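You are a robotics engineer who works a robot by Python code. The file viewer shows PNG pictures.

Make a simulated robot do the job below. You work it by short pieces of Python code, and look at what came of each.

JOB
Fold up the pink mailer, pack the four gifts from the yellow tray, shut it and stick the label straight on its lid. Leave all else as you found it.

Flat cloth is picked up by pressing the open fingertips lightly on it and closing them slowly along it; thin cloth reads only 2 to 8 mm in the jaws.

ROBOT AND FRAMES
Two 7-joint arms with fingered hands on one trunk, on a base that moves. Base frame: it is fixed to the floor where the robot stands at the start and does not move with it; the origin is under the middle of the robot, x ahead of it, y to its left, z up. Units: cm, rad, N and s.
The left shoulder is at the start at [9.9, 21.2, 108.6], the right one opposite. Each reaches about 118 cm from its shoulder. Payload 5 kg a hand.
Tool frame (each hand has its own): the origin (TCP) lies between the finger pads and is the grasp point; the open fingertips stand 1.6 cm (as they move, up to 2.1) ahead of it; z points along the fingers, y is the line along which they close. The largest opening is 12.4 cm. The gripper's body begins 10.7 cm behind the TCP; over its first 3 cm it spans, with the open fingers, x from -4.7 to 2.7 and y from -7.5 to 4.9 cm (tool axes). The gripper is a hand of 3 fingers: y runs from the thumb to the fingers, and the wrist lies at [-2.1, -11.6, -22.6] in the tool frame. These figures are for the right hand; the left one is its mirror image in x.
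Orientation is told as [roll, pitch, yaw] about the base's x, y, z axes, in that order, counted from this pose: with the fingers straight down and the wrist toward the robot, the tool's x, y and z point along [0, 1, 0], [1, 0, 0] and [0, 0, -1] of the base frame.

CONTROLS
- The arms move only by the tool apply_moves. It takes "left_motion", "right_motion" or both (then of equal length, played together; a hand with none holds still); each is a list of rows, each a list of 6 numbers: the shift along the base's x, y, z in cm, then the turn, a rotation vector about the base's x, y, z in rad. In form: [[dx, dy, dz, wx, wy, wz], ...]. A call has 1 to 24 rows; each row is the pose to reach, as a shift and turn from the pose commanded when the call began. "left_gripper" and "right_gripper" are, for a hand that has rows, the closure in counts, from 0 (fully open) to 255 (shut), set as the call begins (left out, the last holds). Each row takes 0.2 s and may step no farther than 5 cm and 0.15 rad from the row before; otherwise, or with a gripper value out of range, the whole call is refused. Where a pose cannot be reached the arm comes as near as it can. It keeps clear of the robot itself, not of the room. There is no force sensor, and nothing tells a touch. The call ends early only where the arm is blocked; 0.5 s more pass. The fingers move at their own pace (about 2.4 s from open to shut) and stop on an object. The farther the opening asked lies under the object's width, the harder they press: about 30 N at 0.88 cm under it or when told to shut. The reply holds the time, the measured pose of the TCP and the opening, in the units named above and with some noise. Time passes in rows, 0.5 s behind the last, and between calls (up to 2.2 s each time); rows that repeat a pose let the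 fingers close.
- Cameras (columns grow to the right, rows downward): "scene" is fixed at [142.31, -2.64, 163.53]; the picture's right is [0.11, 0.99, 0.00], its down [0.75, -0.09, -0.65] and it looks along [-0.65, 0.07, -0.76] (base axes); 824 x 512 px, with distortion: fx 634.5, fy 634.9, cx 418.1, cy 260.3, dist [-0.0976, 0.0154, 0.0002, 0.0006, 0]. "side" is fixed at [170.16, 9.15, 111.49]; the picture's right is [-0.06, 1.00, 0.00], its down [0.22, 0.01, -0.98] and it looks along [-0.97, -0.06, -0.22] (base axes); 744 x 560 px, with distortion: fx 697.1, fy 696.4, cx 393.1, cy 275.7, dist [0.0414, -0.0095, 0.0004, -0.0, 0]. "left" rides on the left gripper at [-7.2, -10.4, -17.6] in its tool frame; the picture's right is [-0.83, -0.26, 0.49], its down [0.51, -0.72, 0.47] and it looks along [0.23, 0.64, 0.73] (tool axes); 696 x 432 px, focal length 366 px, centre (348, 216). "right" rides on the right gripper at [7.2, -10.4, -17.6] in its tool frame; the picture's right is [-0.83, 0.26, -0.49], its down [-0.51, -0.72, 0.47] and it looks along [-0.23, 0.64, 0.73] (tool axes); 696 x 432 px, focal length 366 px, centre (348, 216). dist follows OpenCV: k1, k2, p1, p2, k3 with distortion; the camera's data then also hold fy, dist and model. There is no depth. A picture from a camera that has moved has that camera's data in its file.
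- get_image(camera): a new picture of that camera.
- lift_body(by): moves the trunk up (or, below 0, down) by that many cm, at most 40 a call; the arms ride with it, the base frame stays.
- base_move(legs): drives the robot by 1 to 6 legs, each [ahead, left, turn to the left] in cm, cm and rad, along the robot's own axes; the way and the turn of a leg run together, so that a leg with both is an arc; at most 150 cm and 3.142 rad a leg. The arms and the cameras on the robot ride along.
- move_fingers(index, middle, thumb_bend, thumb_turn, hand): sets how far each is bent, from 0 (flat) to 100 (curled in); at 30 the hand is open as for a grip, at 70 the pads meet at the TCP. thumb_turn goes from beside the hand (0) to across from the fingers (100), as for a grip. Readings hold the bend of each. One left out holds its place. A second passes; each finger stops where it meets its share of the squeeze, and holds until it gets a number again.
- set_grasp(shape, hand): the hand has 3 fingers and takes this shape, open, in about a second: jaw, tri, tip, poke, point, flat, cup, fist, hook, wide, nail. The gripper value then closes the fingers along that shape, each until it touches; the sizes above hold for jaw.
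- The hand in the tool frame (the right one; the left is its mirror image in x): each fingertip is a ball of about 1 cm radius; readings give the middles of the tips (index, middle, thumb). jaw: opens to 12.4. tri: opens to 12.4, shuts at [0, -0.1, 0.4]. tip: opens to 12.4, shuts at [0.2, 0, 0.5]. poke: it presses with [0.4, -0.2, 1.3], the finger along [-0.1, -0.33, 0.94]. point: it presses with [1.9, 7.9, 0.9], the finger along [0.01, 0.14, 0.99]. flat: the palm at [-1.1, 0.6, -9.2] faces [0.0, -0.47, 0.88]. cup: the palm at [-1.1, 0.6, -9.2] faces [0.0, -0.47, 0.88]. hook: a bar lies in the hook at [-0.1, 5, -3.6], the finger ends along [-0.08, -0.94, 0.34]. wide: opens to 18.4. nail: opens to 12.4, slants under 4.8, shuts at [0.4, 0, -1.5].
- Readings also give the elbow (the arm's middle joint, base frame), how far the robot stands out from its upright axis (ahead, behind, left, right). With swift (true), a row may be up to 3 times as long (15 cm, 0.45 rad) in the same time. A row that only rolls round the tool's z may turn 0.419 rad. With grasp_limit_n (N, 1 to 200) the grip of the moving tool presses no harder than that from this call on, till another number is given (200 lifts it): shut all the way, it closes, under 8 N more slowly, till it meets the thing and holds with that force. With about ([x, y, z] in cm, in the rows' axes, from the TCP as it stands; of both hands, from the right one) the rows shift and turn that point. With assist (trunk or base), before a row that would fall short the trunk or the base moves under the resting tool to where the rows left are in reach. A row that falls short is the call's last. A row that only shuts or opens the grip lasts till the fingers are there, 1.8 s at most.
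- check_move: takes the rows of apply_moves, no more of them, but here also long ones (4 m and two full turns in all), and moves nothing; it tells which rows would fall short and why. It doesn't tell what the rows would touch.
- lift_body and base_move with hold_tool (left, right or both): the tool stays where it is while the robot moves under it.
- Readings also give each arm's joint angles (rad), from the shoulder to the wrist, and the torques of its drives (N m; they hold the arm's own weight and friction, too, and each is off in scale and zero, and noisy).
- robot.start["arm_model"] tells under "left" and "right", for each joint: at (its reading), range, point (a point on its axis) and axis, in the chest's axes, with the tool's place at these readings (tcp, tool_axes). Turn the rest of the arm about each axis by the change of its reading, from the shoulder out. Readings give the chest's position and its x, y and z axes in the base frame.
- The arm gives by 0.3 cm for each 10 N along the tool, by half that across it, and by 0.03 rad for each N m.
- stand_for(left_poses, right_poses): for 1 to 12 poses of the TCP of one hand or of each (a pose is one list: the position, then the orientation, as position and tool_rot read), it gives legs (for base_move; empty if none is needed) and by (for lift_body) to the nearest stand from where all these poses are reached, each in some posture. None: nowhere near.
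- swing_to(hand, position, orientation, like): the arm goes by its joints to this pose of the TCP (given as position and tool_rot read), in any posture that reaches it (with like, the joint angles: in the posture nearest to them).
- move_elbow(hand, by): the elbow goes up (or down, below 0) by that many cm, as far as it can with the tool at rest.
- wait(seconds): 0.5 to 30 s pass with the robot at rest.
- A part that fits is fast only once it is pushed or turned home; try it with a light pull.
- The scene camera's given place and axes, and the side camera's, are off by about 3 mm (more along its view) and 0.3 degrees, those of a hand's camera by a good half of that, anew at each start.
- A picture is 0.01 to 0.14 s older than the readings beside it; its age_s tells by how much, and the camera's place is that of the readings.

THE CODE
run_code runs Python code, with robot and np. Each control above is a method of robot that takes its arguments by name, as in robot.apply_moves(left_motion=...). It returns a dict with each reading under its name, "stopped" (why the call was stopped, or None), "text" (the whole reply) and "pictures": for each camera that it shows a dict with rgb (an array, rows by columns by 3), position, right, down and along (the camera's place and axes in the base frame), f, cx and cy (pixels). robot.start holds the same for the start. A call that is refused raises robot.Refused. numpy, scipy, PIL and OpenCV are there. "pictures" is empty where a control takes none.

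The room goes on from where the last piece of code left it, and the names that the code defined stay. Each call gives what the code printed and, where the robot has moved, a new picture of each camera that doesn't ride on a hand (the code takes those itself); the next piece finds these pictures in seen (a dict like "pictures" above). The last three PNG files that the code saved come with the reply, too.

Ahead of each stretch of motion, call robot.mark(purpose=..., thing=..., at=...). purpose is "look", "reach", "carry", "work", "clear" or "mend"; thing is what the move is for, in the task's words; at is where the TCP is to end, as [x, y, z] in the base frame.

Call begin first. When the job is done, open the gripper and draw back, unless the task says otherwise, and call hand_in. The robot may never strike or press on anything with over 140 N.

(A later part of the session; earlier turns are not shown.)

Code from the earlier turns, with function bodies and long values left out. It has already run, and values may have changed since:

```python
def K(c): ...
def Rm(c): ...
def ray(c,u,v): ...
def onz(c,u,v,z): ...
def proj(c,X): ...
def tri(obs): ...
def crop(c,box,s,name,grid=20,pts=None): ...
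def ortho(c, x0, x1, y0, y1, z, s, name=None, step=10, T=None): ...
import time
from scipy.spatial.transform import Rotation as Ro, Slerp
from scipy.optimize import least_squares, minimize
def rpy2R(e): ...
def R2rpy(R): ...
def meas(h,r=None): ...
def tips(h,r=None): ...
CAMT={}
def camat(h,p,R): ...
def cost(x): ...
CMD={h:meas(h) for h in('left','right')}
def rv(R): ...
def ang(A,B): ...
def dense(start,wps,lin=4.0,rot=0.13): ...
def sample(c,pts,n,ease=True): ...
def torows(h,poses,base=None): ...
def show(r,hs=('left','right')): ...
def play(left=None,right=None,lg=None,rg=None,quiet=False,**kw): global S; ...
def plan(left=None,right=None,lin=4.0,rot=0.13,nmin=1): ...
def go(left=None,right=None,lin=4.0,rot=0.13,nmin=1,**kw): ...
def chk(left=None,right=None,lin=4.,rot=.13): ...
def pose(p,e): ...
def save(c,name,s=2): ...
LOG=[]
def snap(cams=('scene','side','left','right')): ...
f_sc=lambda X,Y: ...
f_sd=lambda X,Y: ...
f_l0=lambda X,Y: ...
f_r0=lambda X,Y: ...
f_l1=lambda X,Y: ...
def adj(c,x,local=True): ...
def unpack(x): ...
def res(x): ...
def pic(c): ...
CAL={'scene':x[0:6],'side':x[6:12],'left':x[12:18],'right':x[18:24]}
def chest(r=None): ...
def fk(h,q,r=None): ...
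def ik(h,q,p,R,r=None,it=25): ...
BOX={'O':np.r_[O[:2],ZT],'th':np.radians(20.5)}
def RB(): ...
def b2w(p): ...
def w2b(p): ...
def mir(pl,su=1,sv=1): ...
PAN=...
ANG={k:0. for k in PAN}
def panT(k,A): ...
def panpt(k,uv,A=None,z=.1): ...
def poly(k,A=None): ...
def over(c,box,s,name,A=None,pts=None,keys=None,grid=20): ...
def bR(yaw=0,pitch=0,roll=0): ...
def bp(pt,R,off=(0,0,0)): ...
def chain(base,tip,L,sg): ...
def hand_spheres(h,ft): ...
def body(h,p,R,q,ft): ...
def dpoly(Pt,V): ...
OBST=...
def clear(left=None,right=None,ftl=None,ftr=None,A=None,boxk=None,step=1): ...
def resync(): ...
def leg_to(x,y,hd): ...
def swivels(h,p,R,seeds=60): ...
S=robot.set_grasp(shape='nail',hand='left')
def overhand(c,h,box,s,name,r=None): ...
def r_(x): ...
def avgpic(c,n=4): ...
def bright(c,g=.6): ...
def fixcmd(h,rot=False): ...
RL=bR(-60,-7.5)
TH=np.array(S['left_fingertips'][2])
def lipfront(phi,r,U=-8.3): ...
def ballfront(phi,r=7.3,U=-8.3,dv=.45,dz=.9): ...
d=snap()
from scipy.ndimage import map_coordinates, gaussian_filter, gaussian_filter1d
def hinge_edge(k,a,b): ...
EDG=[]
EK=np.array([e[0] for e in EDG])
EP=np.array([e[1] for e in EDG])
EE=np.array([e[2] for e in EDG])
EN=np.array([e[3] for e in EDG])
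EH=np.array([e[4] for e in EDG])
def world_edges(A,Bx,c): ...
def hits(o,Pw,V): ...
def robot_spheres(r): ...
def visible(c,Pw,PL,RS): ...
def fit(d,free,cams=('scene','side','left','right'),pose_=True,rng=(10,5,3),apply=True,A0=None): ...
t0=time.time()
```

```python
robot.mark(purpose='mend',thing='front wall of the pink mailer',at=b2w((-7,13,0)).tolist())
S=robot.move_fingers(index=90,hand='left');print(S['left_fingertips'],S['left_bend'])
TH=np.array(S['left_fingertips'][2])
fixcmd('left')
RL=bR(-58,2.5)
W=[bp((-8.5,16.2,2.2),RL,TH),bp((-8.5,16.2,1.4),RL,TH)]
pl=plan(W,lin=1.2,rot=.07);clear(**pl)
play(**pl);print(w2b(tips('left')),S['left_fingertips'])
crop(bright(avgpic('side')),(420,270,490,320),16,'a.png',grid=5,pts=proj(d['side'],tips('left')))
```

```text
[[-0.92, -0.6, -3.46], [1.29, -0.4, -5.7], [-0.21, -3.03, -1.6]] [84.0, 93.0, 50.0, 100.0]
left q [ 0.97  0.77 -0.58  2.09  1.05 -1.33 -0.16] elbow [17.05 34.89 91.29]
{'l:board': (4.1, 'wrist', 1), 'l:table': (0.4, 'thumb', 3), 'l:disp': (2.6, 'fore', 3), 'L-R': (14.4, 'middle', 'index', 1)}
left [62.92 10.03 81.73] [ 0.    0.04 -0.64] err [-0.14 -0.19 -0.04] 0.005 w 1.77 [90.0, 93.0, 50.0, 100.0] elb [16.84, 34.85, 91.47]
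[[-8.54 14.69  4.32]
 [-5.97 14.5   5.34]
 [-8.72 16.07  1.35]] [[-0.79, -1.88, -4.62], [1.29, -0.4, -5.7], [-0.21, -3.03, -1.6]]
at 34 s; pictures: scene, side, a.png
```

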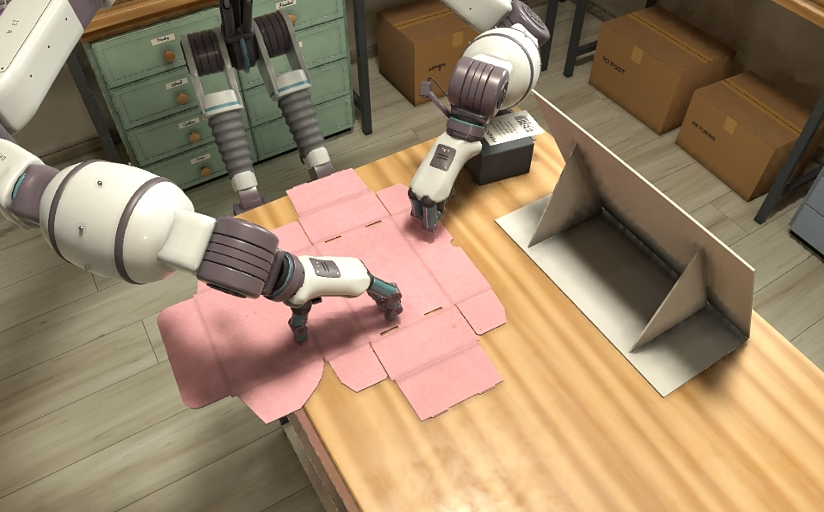

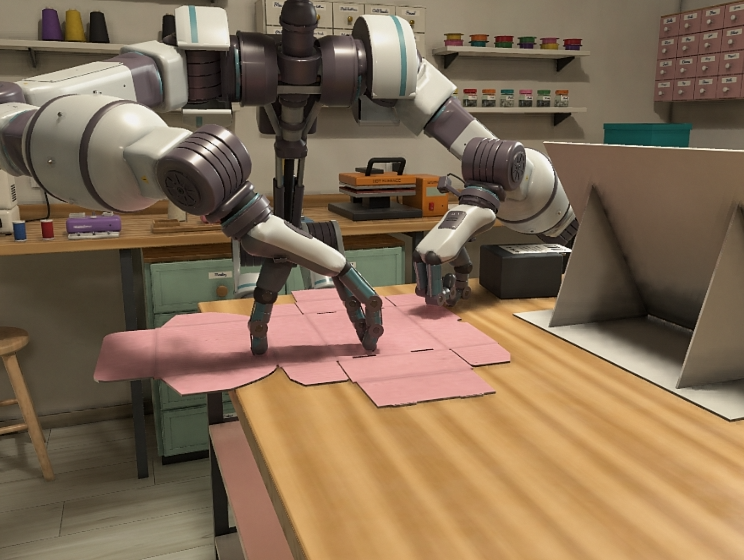

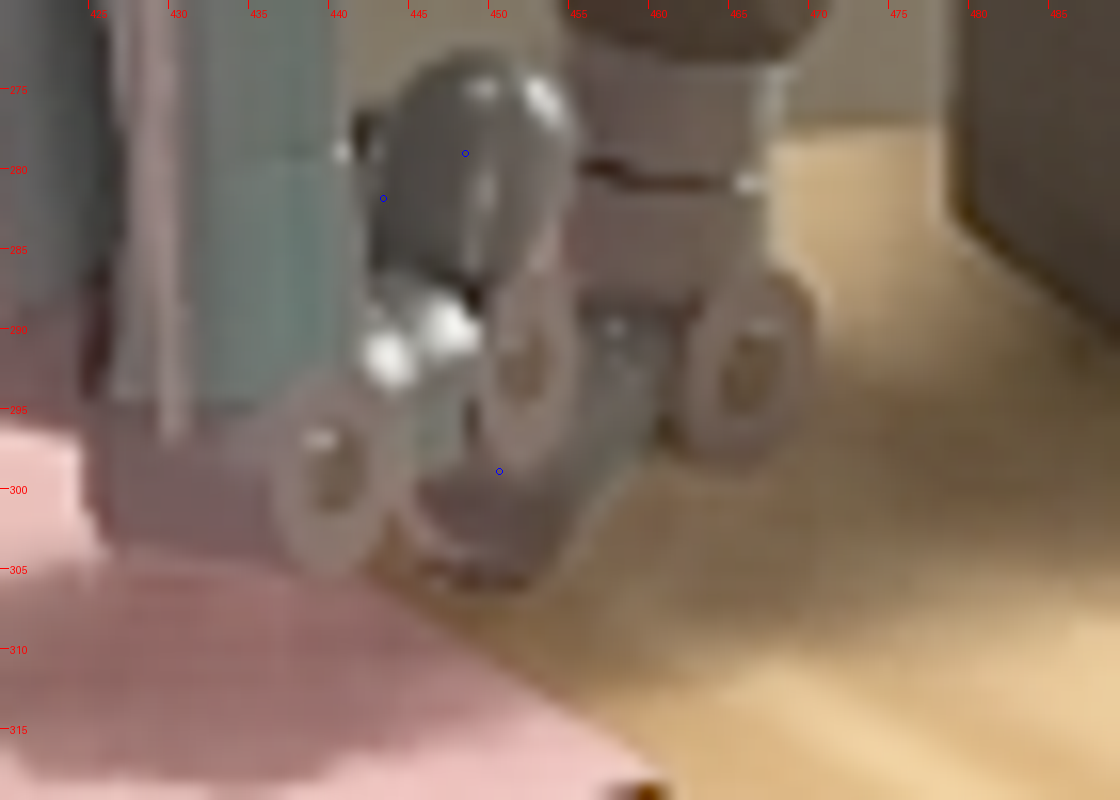

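```python
robot.mark(purpose='work',thing='front wall of the pink mailer',at=bp((-8.3,15.3,.85),RL,TH)[0].tolist())
play([bp((-8.5,16.2,1.05),RL,TH),bp((-8.5,16.2,.85),RL,TH),bp((-8.5,16.2,.85),RL,TH)]+[bp((-8.5+.25*t,16.2-.95*t,.85),RL,TH) for t in(.2,.4,.6,.8,1)])
print(w2b(tips('left')),S['left_fingertips'],S['right_fingertips'])
d=snap();fit(d,['front'],apply=False)
over(bright(d['left']),(280,200,560,432),4,'a.png')
crop(bright(avgpic('side')),(420,270,490,320),16,'b.png',grid=5,pts=proj(d['side'],tips('left')))
```

```text
left [63.62  9.43 81.48] [ 0.    0.04 -0.64] err [-0.02 -0.    0.26] 0.006 w 1.8 [90.0, 93.0, 50.0, 100.0] elb [17.97, 34.52, 90.87]
[[-8.11 13.87  4.07]
 [-5.55 13.68  5.1 ]
 [-8.4  15.34  1.15]] [[-0.79, -1.88, -4.62], [1.29, -0.4, -5.7], [-0.26, -3.16, -1.65]] [[0.95, 7.05, 0.32], [-1.6, 7.08, 0.54], [0.12, -6.82, 0.2]]
fit n 728 med 0.24 shift [ 0.   -0.16] dth 0.53 {'front': (np.float64(0.8), np.float64(0.2))}
at 38 s; pictures: scene, side, a.png, b.png
```

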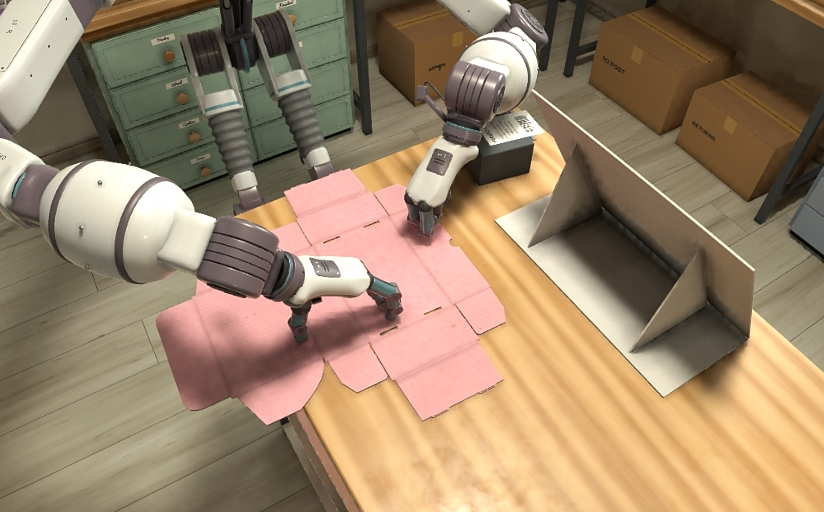

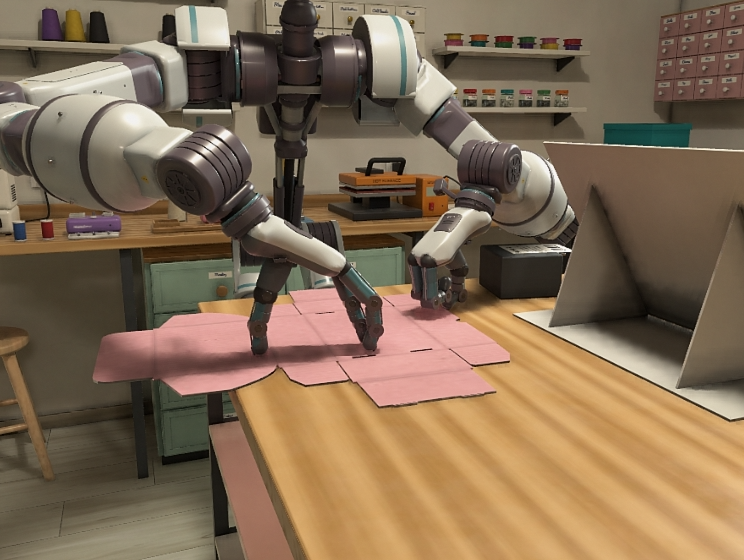

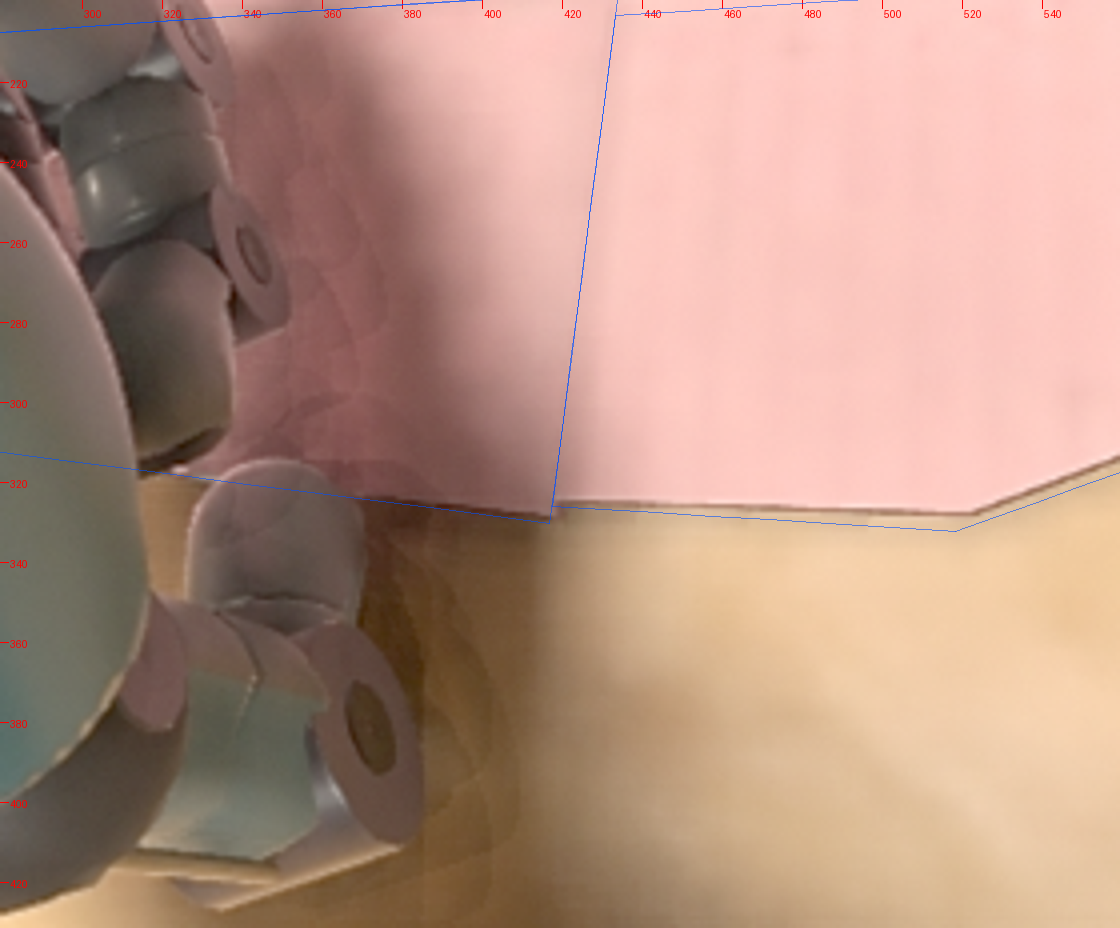

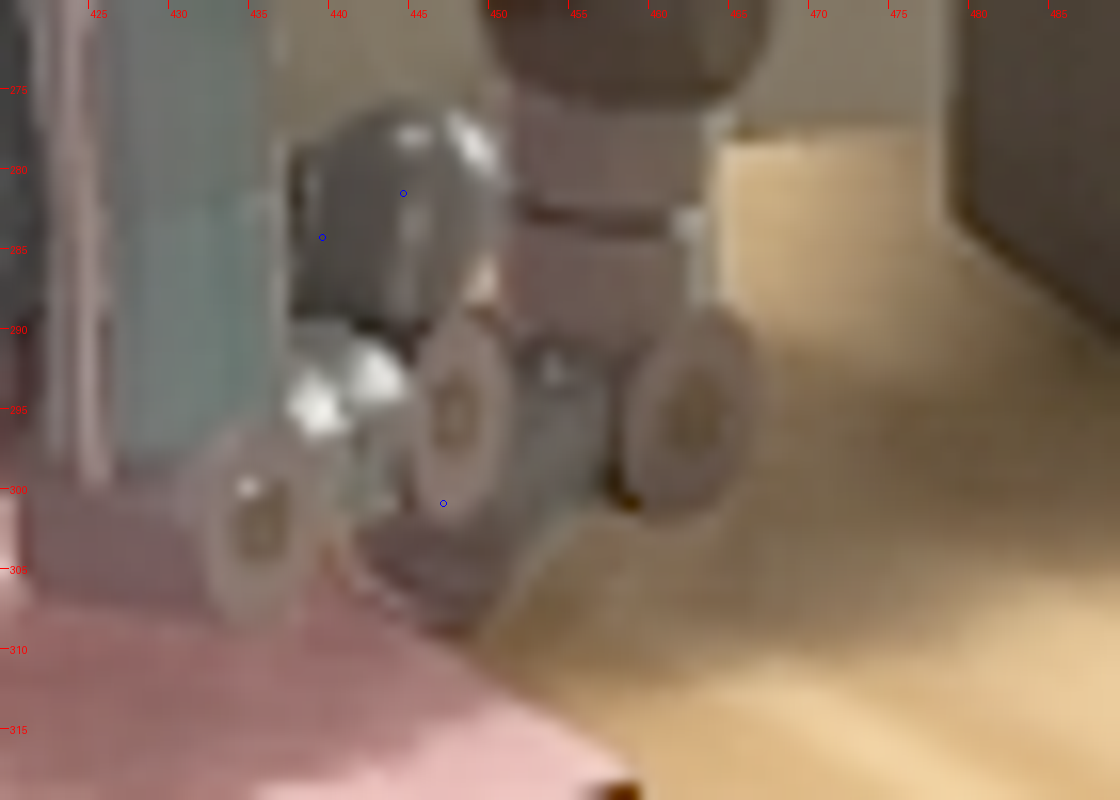

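```python
print(S['right_joint torques'],S['left_joint torques'],meas('right')[0]-CMD['right'][0])
pR,RR_=CMD['right']
pL,RL_=CMD['left']
Vw=RB()[:,1];Uw=RB()[:,0];Zw=np.array([0,0,1.])
Lr=[(pL,RL_)]*2+[(pL-Vw*.15,RL_)]*2+[(pL-Vw*(.15+.25*a/12+7.3*(1-np.cos(np.radians(a))))+Zw*(.25+7.3*np.sin(np.radians(a))),RL_) for a in(0,1.5,3,5,7,9,11)]
Rr=[(pR-Zw*.2,RR_)]+[(pR-Zw*.4,RR_)]*(len(Lr)-1)
play(Lr,Rr)
print(S['right_joint torques'],S['left_joint torques'])
print(w2b(tips('left')),S['left_fingertips'],S['right_fingertips'])
d=snap();fit(d,['front'],apply=False,rng=(14,6,3))
over(bright(d['left']),(280,200,560,432),4,'a.png')
crop(bright(d['side']),(380,240,520,380),8,'b.png',grid=10)
```

```text
[36.38, 1.45, 22.15, 6.81, 0.55, 0.37, 0.07] [23.84, 11.7, 14.49, 5.5, 0.73, 1.55, 0.72] [-0.03  0.11  0.27]
left [63.87  8.84 82.97] [ 0.    0.04 -0.64] err [ 0.04 -0.11  0.11] 0.007 w 1.73 [90.0, 93.0, 50.0, 100.0] elb [18.43, 34.07, 91.01]
right [84.26 -6.64 83.65] [-0.01 -0.02  1.84] err [-0.03  0.17  0.65] 0.006 w 11.25 [30.0, 30.0, 38.0, 97.0] elb [68.87, -56.71, 110.49]
[32.77, 1.34, 16.31, 5.07, 0.09, 0.14, -0.01] [26.19, 13.22, 16.15, 5.62, 0.56, 1.04, 0.58]
[[-8.1  13.23  5.56]
 [-5.54 13.05  6.59]
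 [-8.3  14.61  2.69]] [[-0.79, -1.88, -4.62], [1.29, -0.4, -5.7], [-0.24, -3.04, -1.71]] [[0.95, 7.05, 0.32], [-1.43, 7.1, 0.47], [0.12, -6.82, 0.2]]
fit n 753 med 0.24 shift [-0.06 -0.3 ] dth 1.04 {'front': (np.float64(1.4), np.float64(0.2))}
at 44 s; pictures: scene, side, a.png, b.png
```

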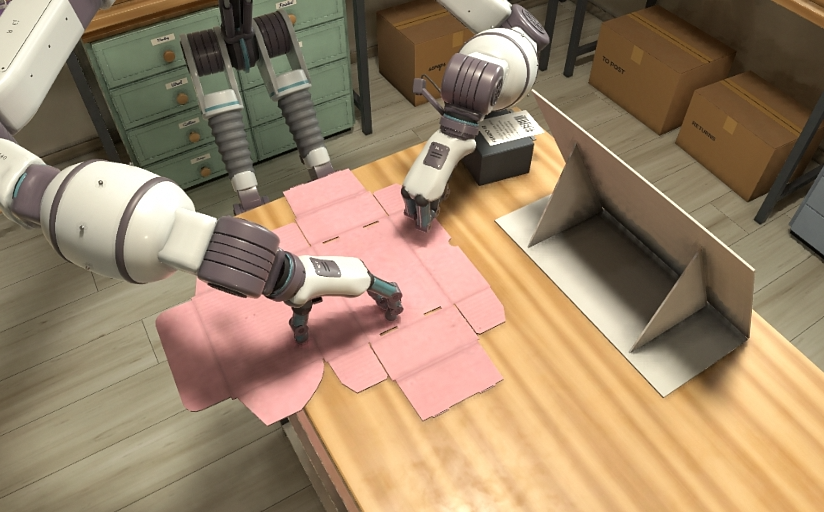

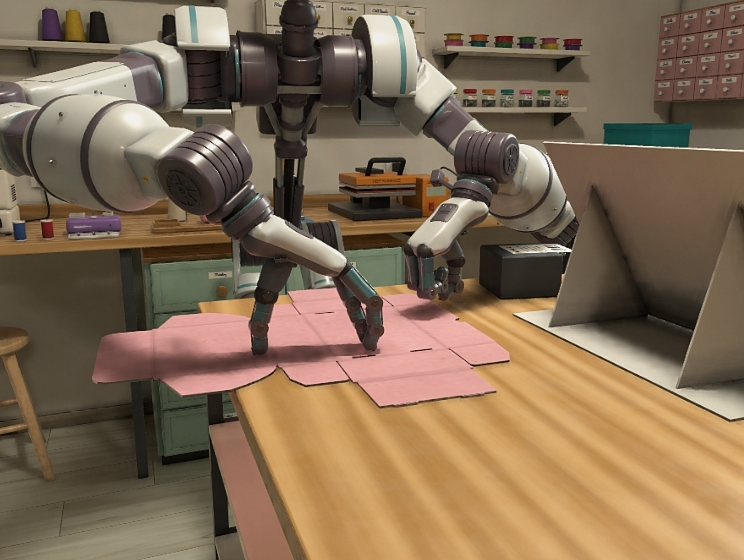

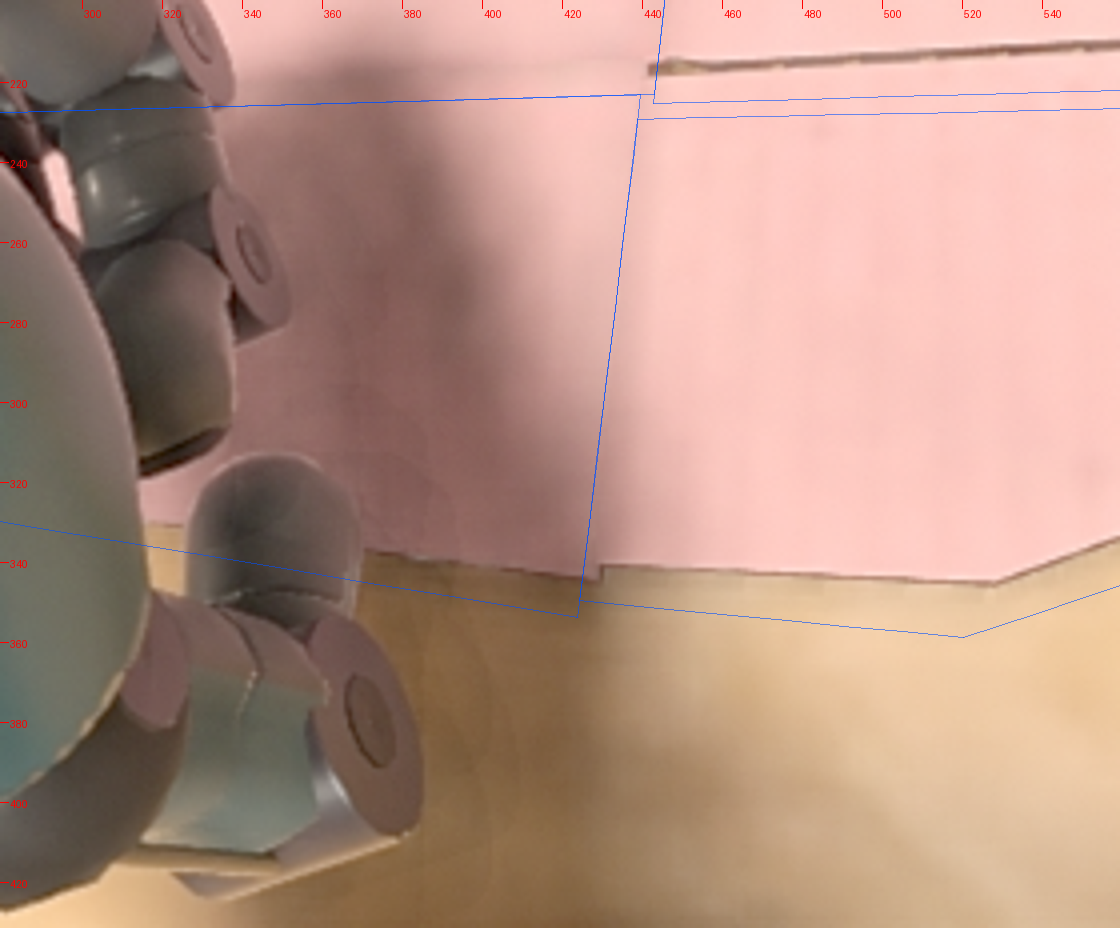

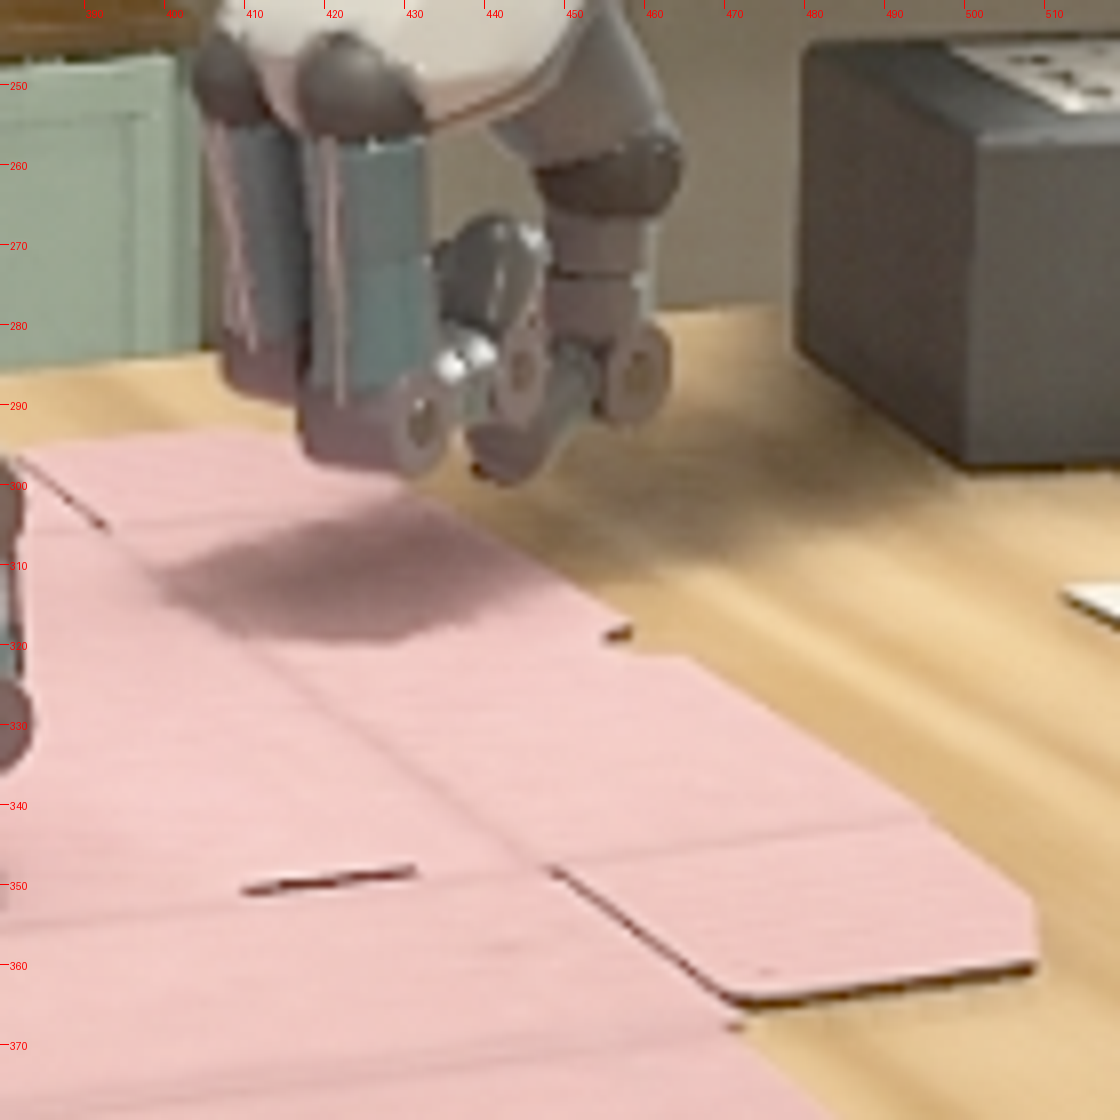

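```python
fit(LOG[-1],['front'],rng=(8,4,2))
fixcmd('left');TH=np.array([-.22,-3.03,-1.64])
RL=bR(-55,-3)
robot.mark(purpose='mend',thing='front wall of the pink mailer',at=bp((-8.3,15.4,1.),RL,TH)[0].tolist())
Lr=sample(*dense(CMD['left'],[bp((-8.5,15.9,2.),RL,TH),bp((-8.5,16.05,1.3),RL,TH)],1.,.06),3)+[bp((-8.5,16.05,.92),RL,TH)]*2+[bp((-8.5+.15*t,16.05-.7*t,.92),RL,TH) for t in(.25,.5,.75,1)]
play(Lr)
print(w2b(tips('left')),S['left_fingertips'],S['left_joint torques'])
d=snap();fit(d,['front'],apply=False,rng=(5,3,2))
over(bright(d['left']),(280,260,460,400),6,'a.png')
```

```text
fit n 753 med 0.25 shift [-0.05 -0.28] dth 0.98 {'front': (np.float64(1.4), np.float64(0.2))}
left [63.34  9.18 81.46] [ 0.   -0.05 -0.57] err [-0.28  0.1  -0.08] 0.005 w 1.76 [90.0, 93.0, 50.0, 100.0] elb [14.84, 34.32, 90.19]
[[-8.47 14.42  3.87]
 [-5.95 14.43  5.03]
 [-8.55 15.65  0.9 ]] [[-0.79, -1.88, -4.62], [1.29, -0.4, -5.7], [-0.16, -3.1, -1.71]] [21.5, 12.13, 13.04, 5.67, 0.97, 1.81, 0.73]
fit n 733 med 0.24 shift [-0.09  0.04] dth -0.08 {'front': (np.float64(0.9), np.float64(0.2))}
at 46 s; pictures: scene, side, a.png
```

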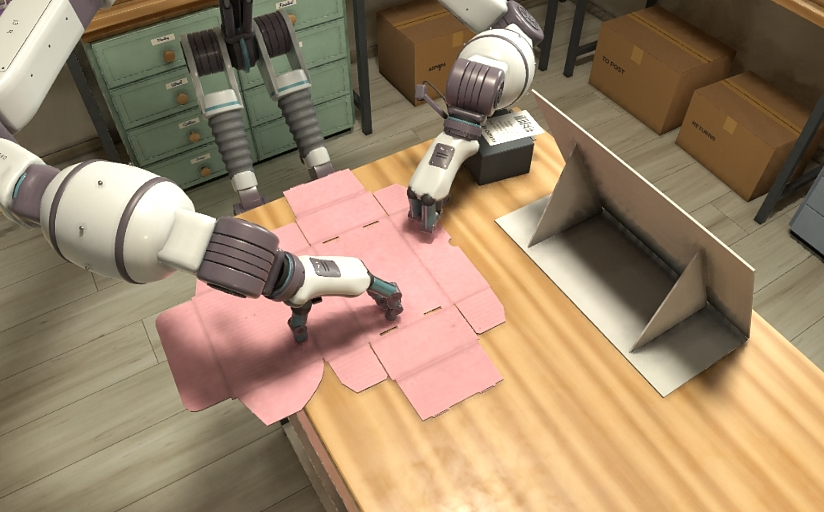

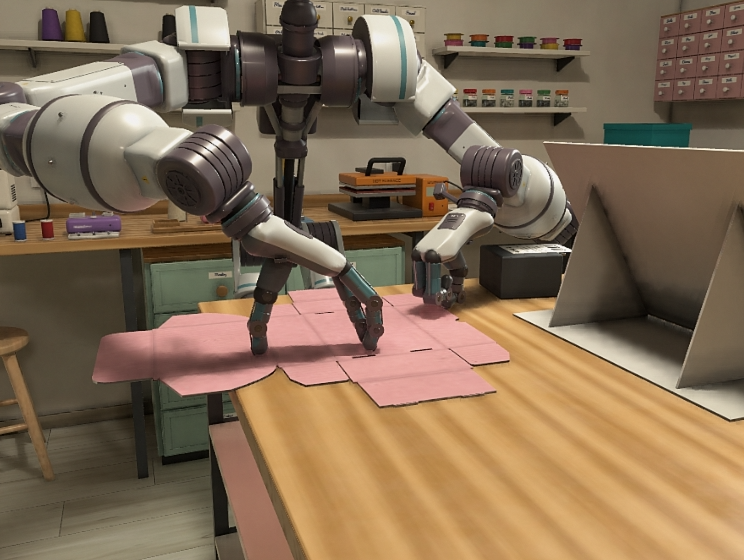

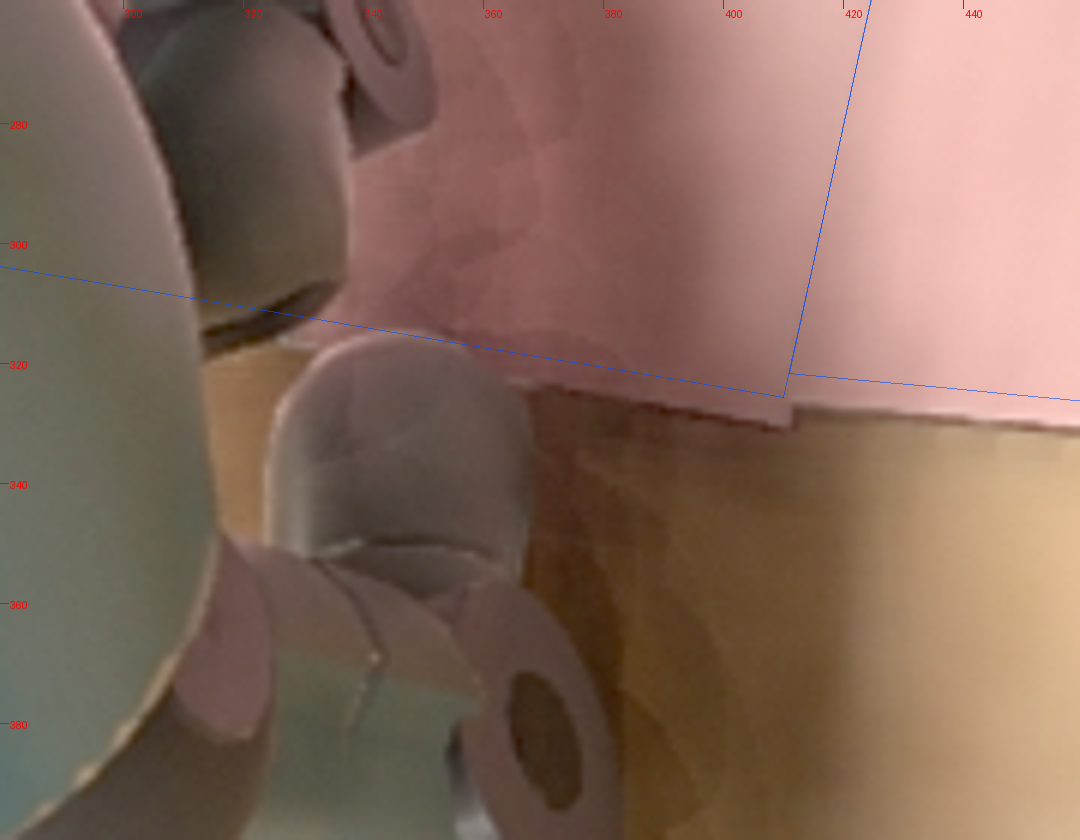

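```python
def readings(n=12):
    rs=[robot.get_image(camera='left') for _ in range(n)];o=dict(rs[-1])
    for h in('left','right'):
        for k in('_position','_tool_rot','_fingertips','_joint angles','_joint torques'):
            a=np.array([r[h+k] for r in rs]);o[h+k]=a.mean(0);o[h+k+'_sd']=a.std(0)
    return o
r=readings();print(r['left_position'],r['left_position_sd'],r['left_tool_rot_sd']*100,r['left_joint torques'],r['left_joint torques_sd'],r['time'])
print(w2b(tips('left',r)),meas('left',r)[0]-CMD['left'][0],meas('right',r)[0]-CMD['right'][0], fk('left',r['left_joint angles'],r)[0]-r['left_position'])
def edge_gap(dd,pix,zb=1.1,ze=.26):
    p_,R_=meas('left',dd['S']);c=adj(camat('left',p_,R_),CAL['left']);b=p_+R_@np.array(dd['S']['left_fingertips'][2])
    E=[onz(c,*q,b[2]-zb+ze) for q in pix];e=E[1]-E[0];e/=np.linalg.norm(e);return np.cross(e,b-E[0])[2],proj(c,b)
print(edge_gap(LOG[-1],[(326,316.5),(411,330.5)]))
print(edge_gap(LOG[-3],[(322,317),(416.5,328.5)],1.15))
print(edge_gap(LOG[-5],[(320,320.5),(414.5,324.3)],1.03,.2))
```

```text
Traceback (most recent call last):
  File "code26", line 8, in <module>
    r=readings();print(r['left_position'],r['left_position_sd'],r['left_tool_rot_sd']*100,r['left_joint torques'],r['left_joint torques_sd'],r['time'])
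  File "code26", line 6, in readings
    a=np.array([r[h+k] for r in rs]);o[h+k]=a.mean(0);o[h+k+'_sd']=a.std(0)
                ~^^^^^
KeyError: 'left_position'
at 49 s; pictures: none, as the robot has not moved
```

```python
print(robot.get_image(camera='left').keys())
ps=[robot.get_image(camera='left')['pictures']['left'] for _ in range(8)]
print(np.array([q['position'] for q in ps]))
def toolfromcam(h,n=8):
    ps=[robot.get_image(camera=h)['pictures'][h] for _ in range(n)]
    M=Ro.from_matrix([Rm(q).T for q in ps]).mean().as_matrix();t,Mt=CAMT[h];R_=M@Mt.T
    return np.mean([q['position'] for q in ps],0)-R_@t,R_
def camt(h):
    ts=[];Ms=[]
    for dd in LOG:
        if h in dd:
            c=dd[h].get('raw',dd[h]);p_,R_=meas(h,dd['S']);ts.append(R_.T@(c['position']-p_));Ms.append(R_.T@Rm(c).T)
    print(h,np.std(ts,0));return np.mean(ts,0),Ro.from_matrix(Ms).mean().as_matrix()
for h in('left','right'): CAMT[h]=camt(h);print(CAMT[h][0])
p_,R_=toolfromcam('left');print(w2b(p_+R_@TH),p_-CMD['left'][0],fk('left',S['left_joint angles'])[0]-CMD['left'][0])
def edge_gap(dd,pix,zb=1.1,ze=.26):
    p_,R_=meas('left',dd['S']);c=adj(camat('left',p_,R_),CAL['left']);b=p_+R_@np.array(dd['S']['left_fingertips'][2])
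    E=[onz(c,*q,b[2]-zb+ze) for q in pix];e=E[1]-E[0];e/=np.linalg.norm(e);return np.cross(e,b-E[0])[2],proj(c,b)
print(edge_gap(LOG[-1],[(326,316.5),(411,330.5)]))
print(edge_gap(LOG[-3],[(322,317),(416.5,328.5)],1.15))
print(edge_gap(LOG[-5],[(320,320.5),(414.5,324.3)],1.03,.2))
```

```text
dict_keys(['stopped', 'text', 'taken', 'pictures'])
[[49.94  9.3  98.69]
 [49.94  9.3  98.69]
 [49.94  9.3  98.69]
 [49.94  9.3  98.69]
 [49.94  9.3  98.69]
 [49.94  9.3  98.69]
 [49.94  9.3  98.69]
 [49.94  9.3  98.69]]
left [0.08 0.05 0.07]
[ -7.2  -10.37 -17.71]
right [0.06 0.08 0.08]
[  7.21 -10.5  -17.68]
[-8.54 15.64  0.93] [-0.3   0.19  0.01] [-0.14  0.31 -0.01]
(np.float64(-0.8478733859313913), array([[347.87, 333.93]]))
(np.float64(-0.8100705497039742), array([[350.47, 334.46]]))
(np.float64(-0.8523580064818606), array([[348.37, 332.54]]))
at 52 s; pictures: none, as the robot has not moved
```

```python
robot.mark(purpose='work',thing='front wall of the pink mailer',at=bp((-8.3,15.3,1.5),RL,TH)[0].tolist())
play([bp((-8.35,15.3,1.1),bR(-55,-5),TH),bp((-8.35,15.3,1.25),bR(-55,-8),TH),bp((-8.35,15.28,1.4),bR(-55,-11),TH),bp((-8.35,15.26,1.5),bR(-55,-13),TH)])
print(w2b(tips('left')),S['left_fingertips'],S['left_joint torques'])
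d=snap();fit(d,['front'],apply=False,rng=(8,4,2))
over(bright(d['left']),(280,260,460,400),6,'a.png')
crop(bright(avgpic('side')),(420,270,520,375),10,'b.png',grid=5,pts=proj(d['side'],tips('left')))
```

```text
left [63.62  9.08 82.46] [ 0.01 -0.23 -0.57] err [-0.21  0.2  -0.22] 0.007 w 1.89 [90.0, 93.0, 50.0, 100.0] elb [10.71, 34.01, 89.65]
[[-8.7  14.82  4.43]
 [-6.32 15.03  5.83]
 [-8.51 15.66  1.16]] [[-0.79, -1.88, -4.62], [1.29, -0.4, -5.7], [-0.17, -3.18, -1.57]] [22.21, 14.4, 15.4, 8.27, 0.75, 2.32, 0.86]
fit n 791 med 0.24 shift [-0.1  -0.08] dth 0.39 {'front': (np.float64(2.7), np.float64(0.1))}
at 56 s; pictures: scene, side, a.png, b.png
```

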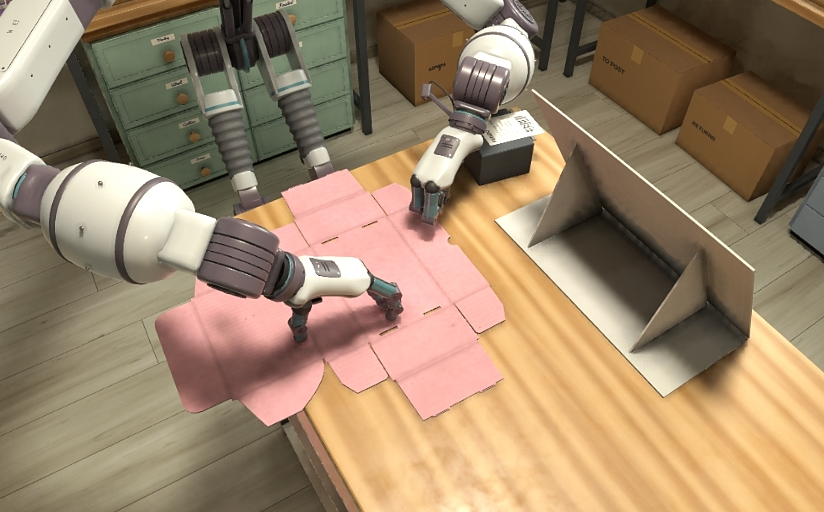

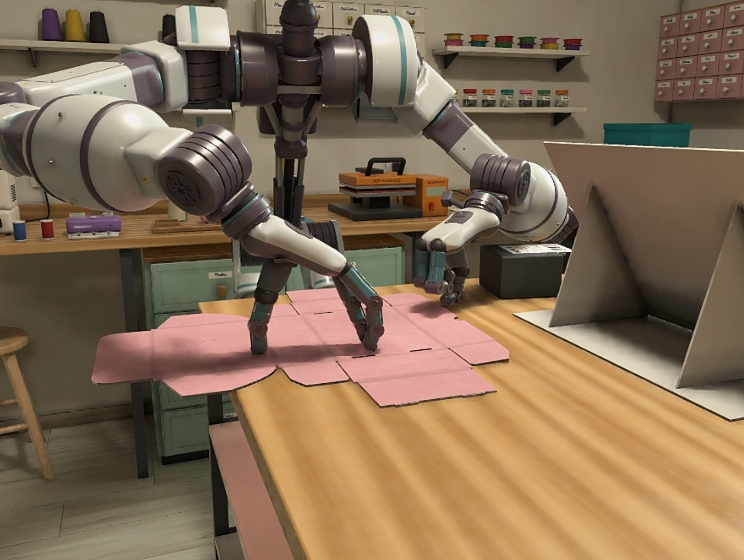

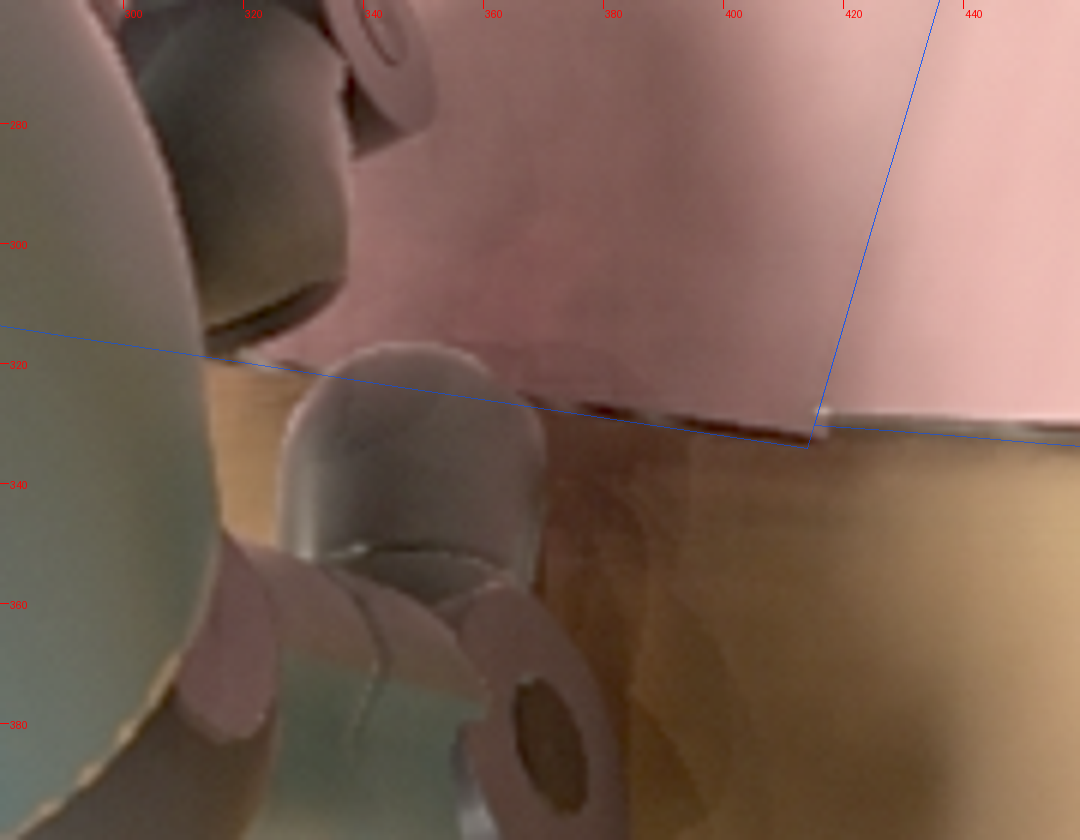

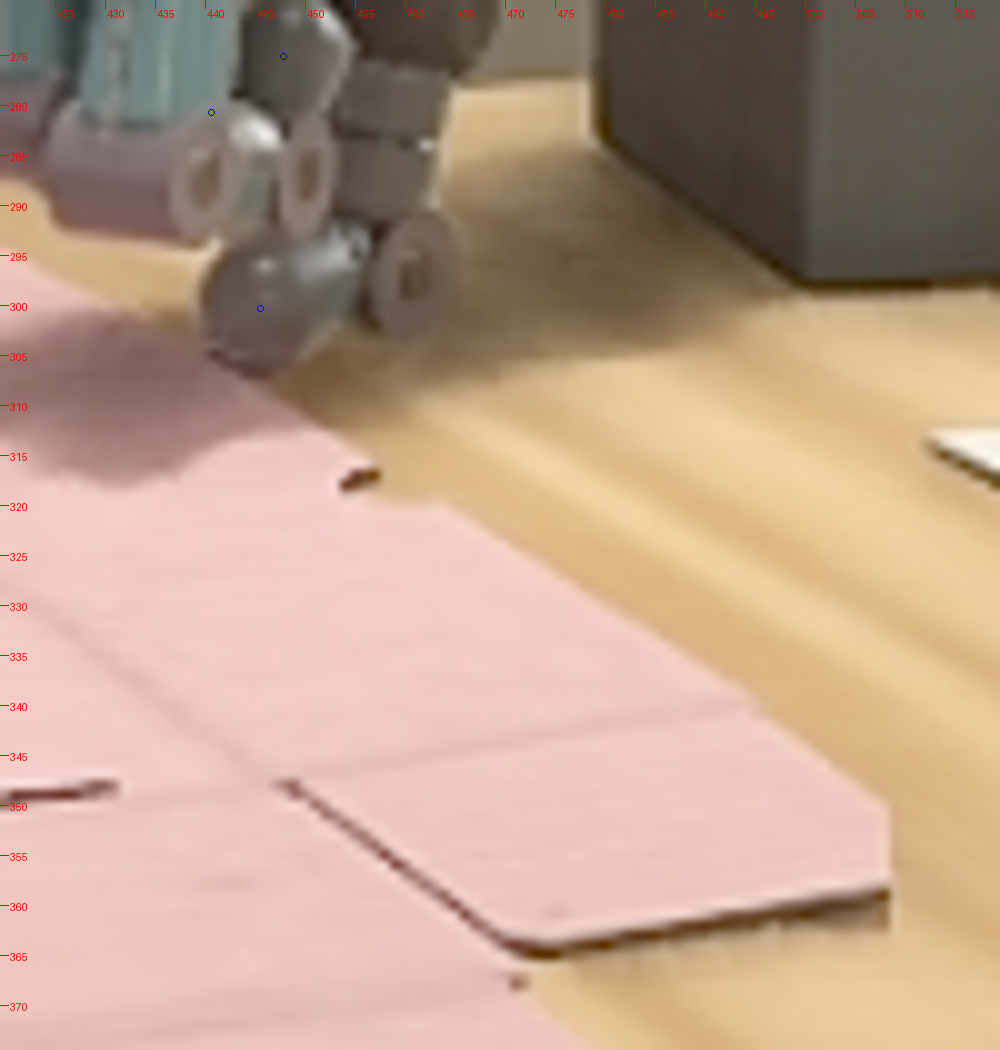

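```python
Lr=[]
for a,pt in((4,-14.5),(6,-16),(8.5,-17.5),(11,-19),(14,-20),(17,-20)):
    f=np.radians(a);Lr.append(bp((-8.35,15.26-7.3*(1-np.cos(f))+.03*(-13-pt)/7,1.5+7.3*(np.sin(f)-.047)-.12*(-13-pt)/7),bR(-55,pt),TH))
clear(left=Lr)
play(Lr)
print(w2b(tips('left')),S['left_fingertips'],S['left_joint torques'])
d=snap();ANG['front']=15;fit(d,['front'],apply=False,rng=(14,6,3))
over(bright(d['left']),(280,200,560,432),4,'a.png')
over(bright(d['side']),(380,240,520,380),8,'b.png',grid=10)
```

```text
left q [ 0.74  0.8  -0.41  2.18  1.08 -0.93 -0.21] elbow [ 9.22 33.94 89.41]
{'l:board': (7.5, 'wrist', 0), 'l:table': (0.5, 'thumb', 0), 'l:disp': (2.2, 'fore', 0), 'L-R': (14.7, 'middle', 'index', 0)}
left [63.91  8.52 84.63] [ 0.   -0.35 -0.57] err [-0.1  -0.05 -0.14] 0.005 w 1.73 [90.0, 93.0, 50.0, 100.0] elb [8.97, 33.4, 89.21]
[[-8.91 14.57  6.23]
 [-6.63 14.93  7.75]
 [-8.51 14.91  3.08]] [[-0.79, -1.88, -4.62], [1.29, -0.4, -5.7], [-0.28, -3.0, -1.68]] [18.99, 17.21, 15.89, 7.34, 0.72, 1.48, 0.58]
fit n 846 med 0.24 shift [-0.11 -0.17] dth 0.76 {'front': (np.float64(1.2), np.float64(0.2))}
at 60 s; pictures: scene, side, a.png, b.png
```

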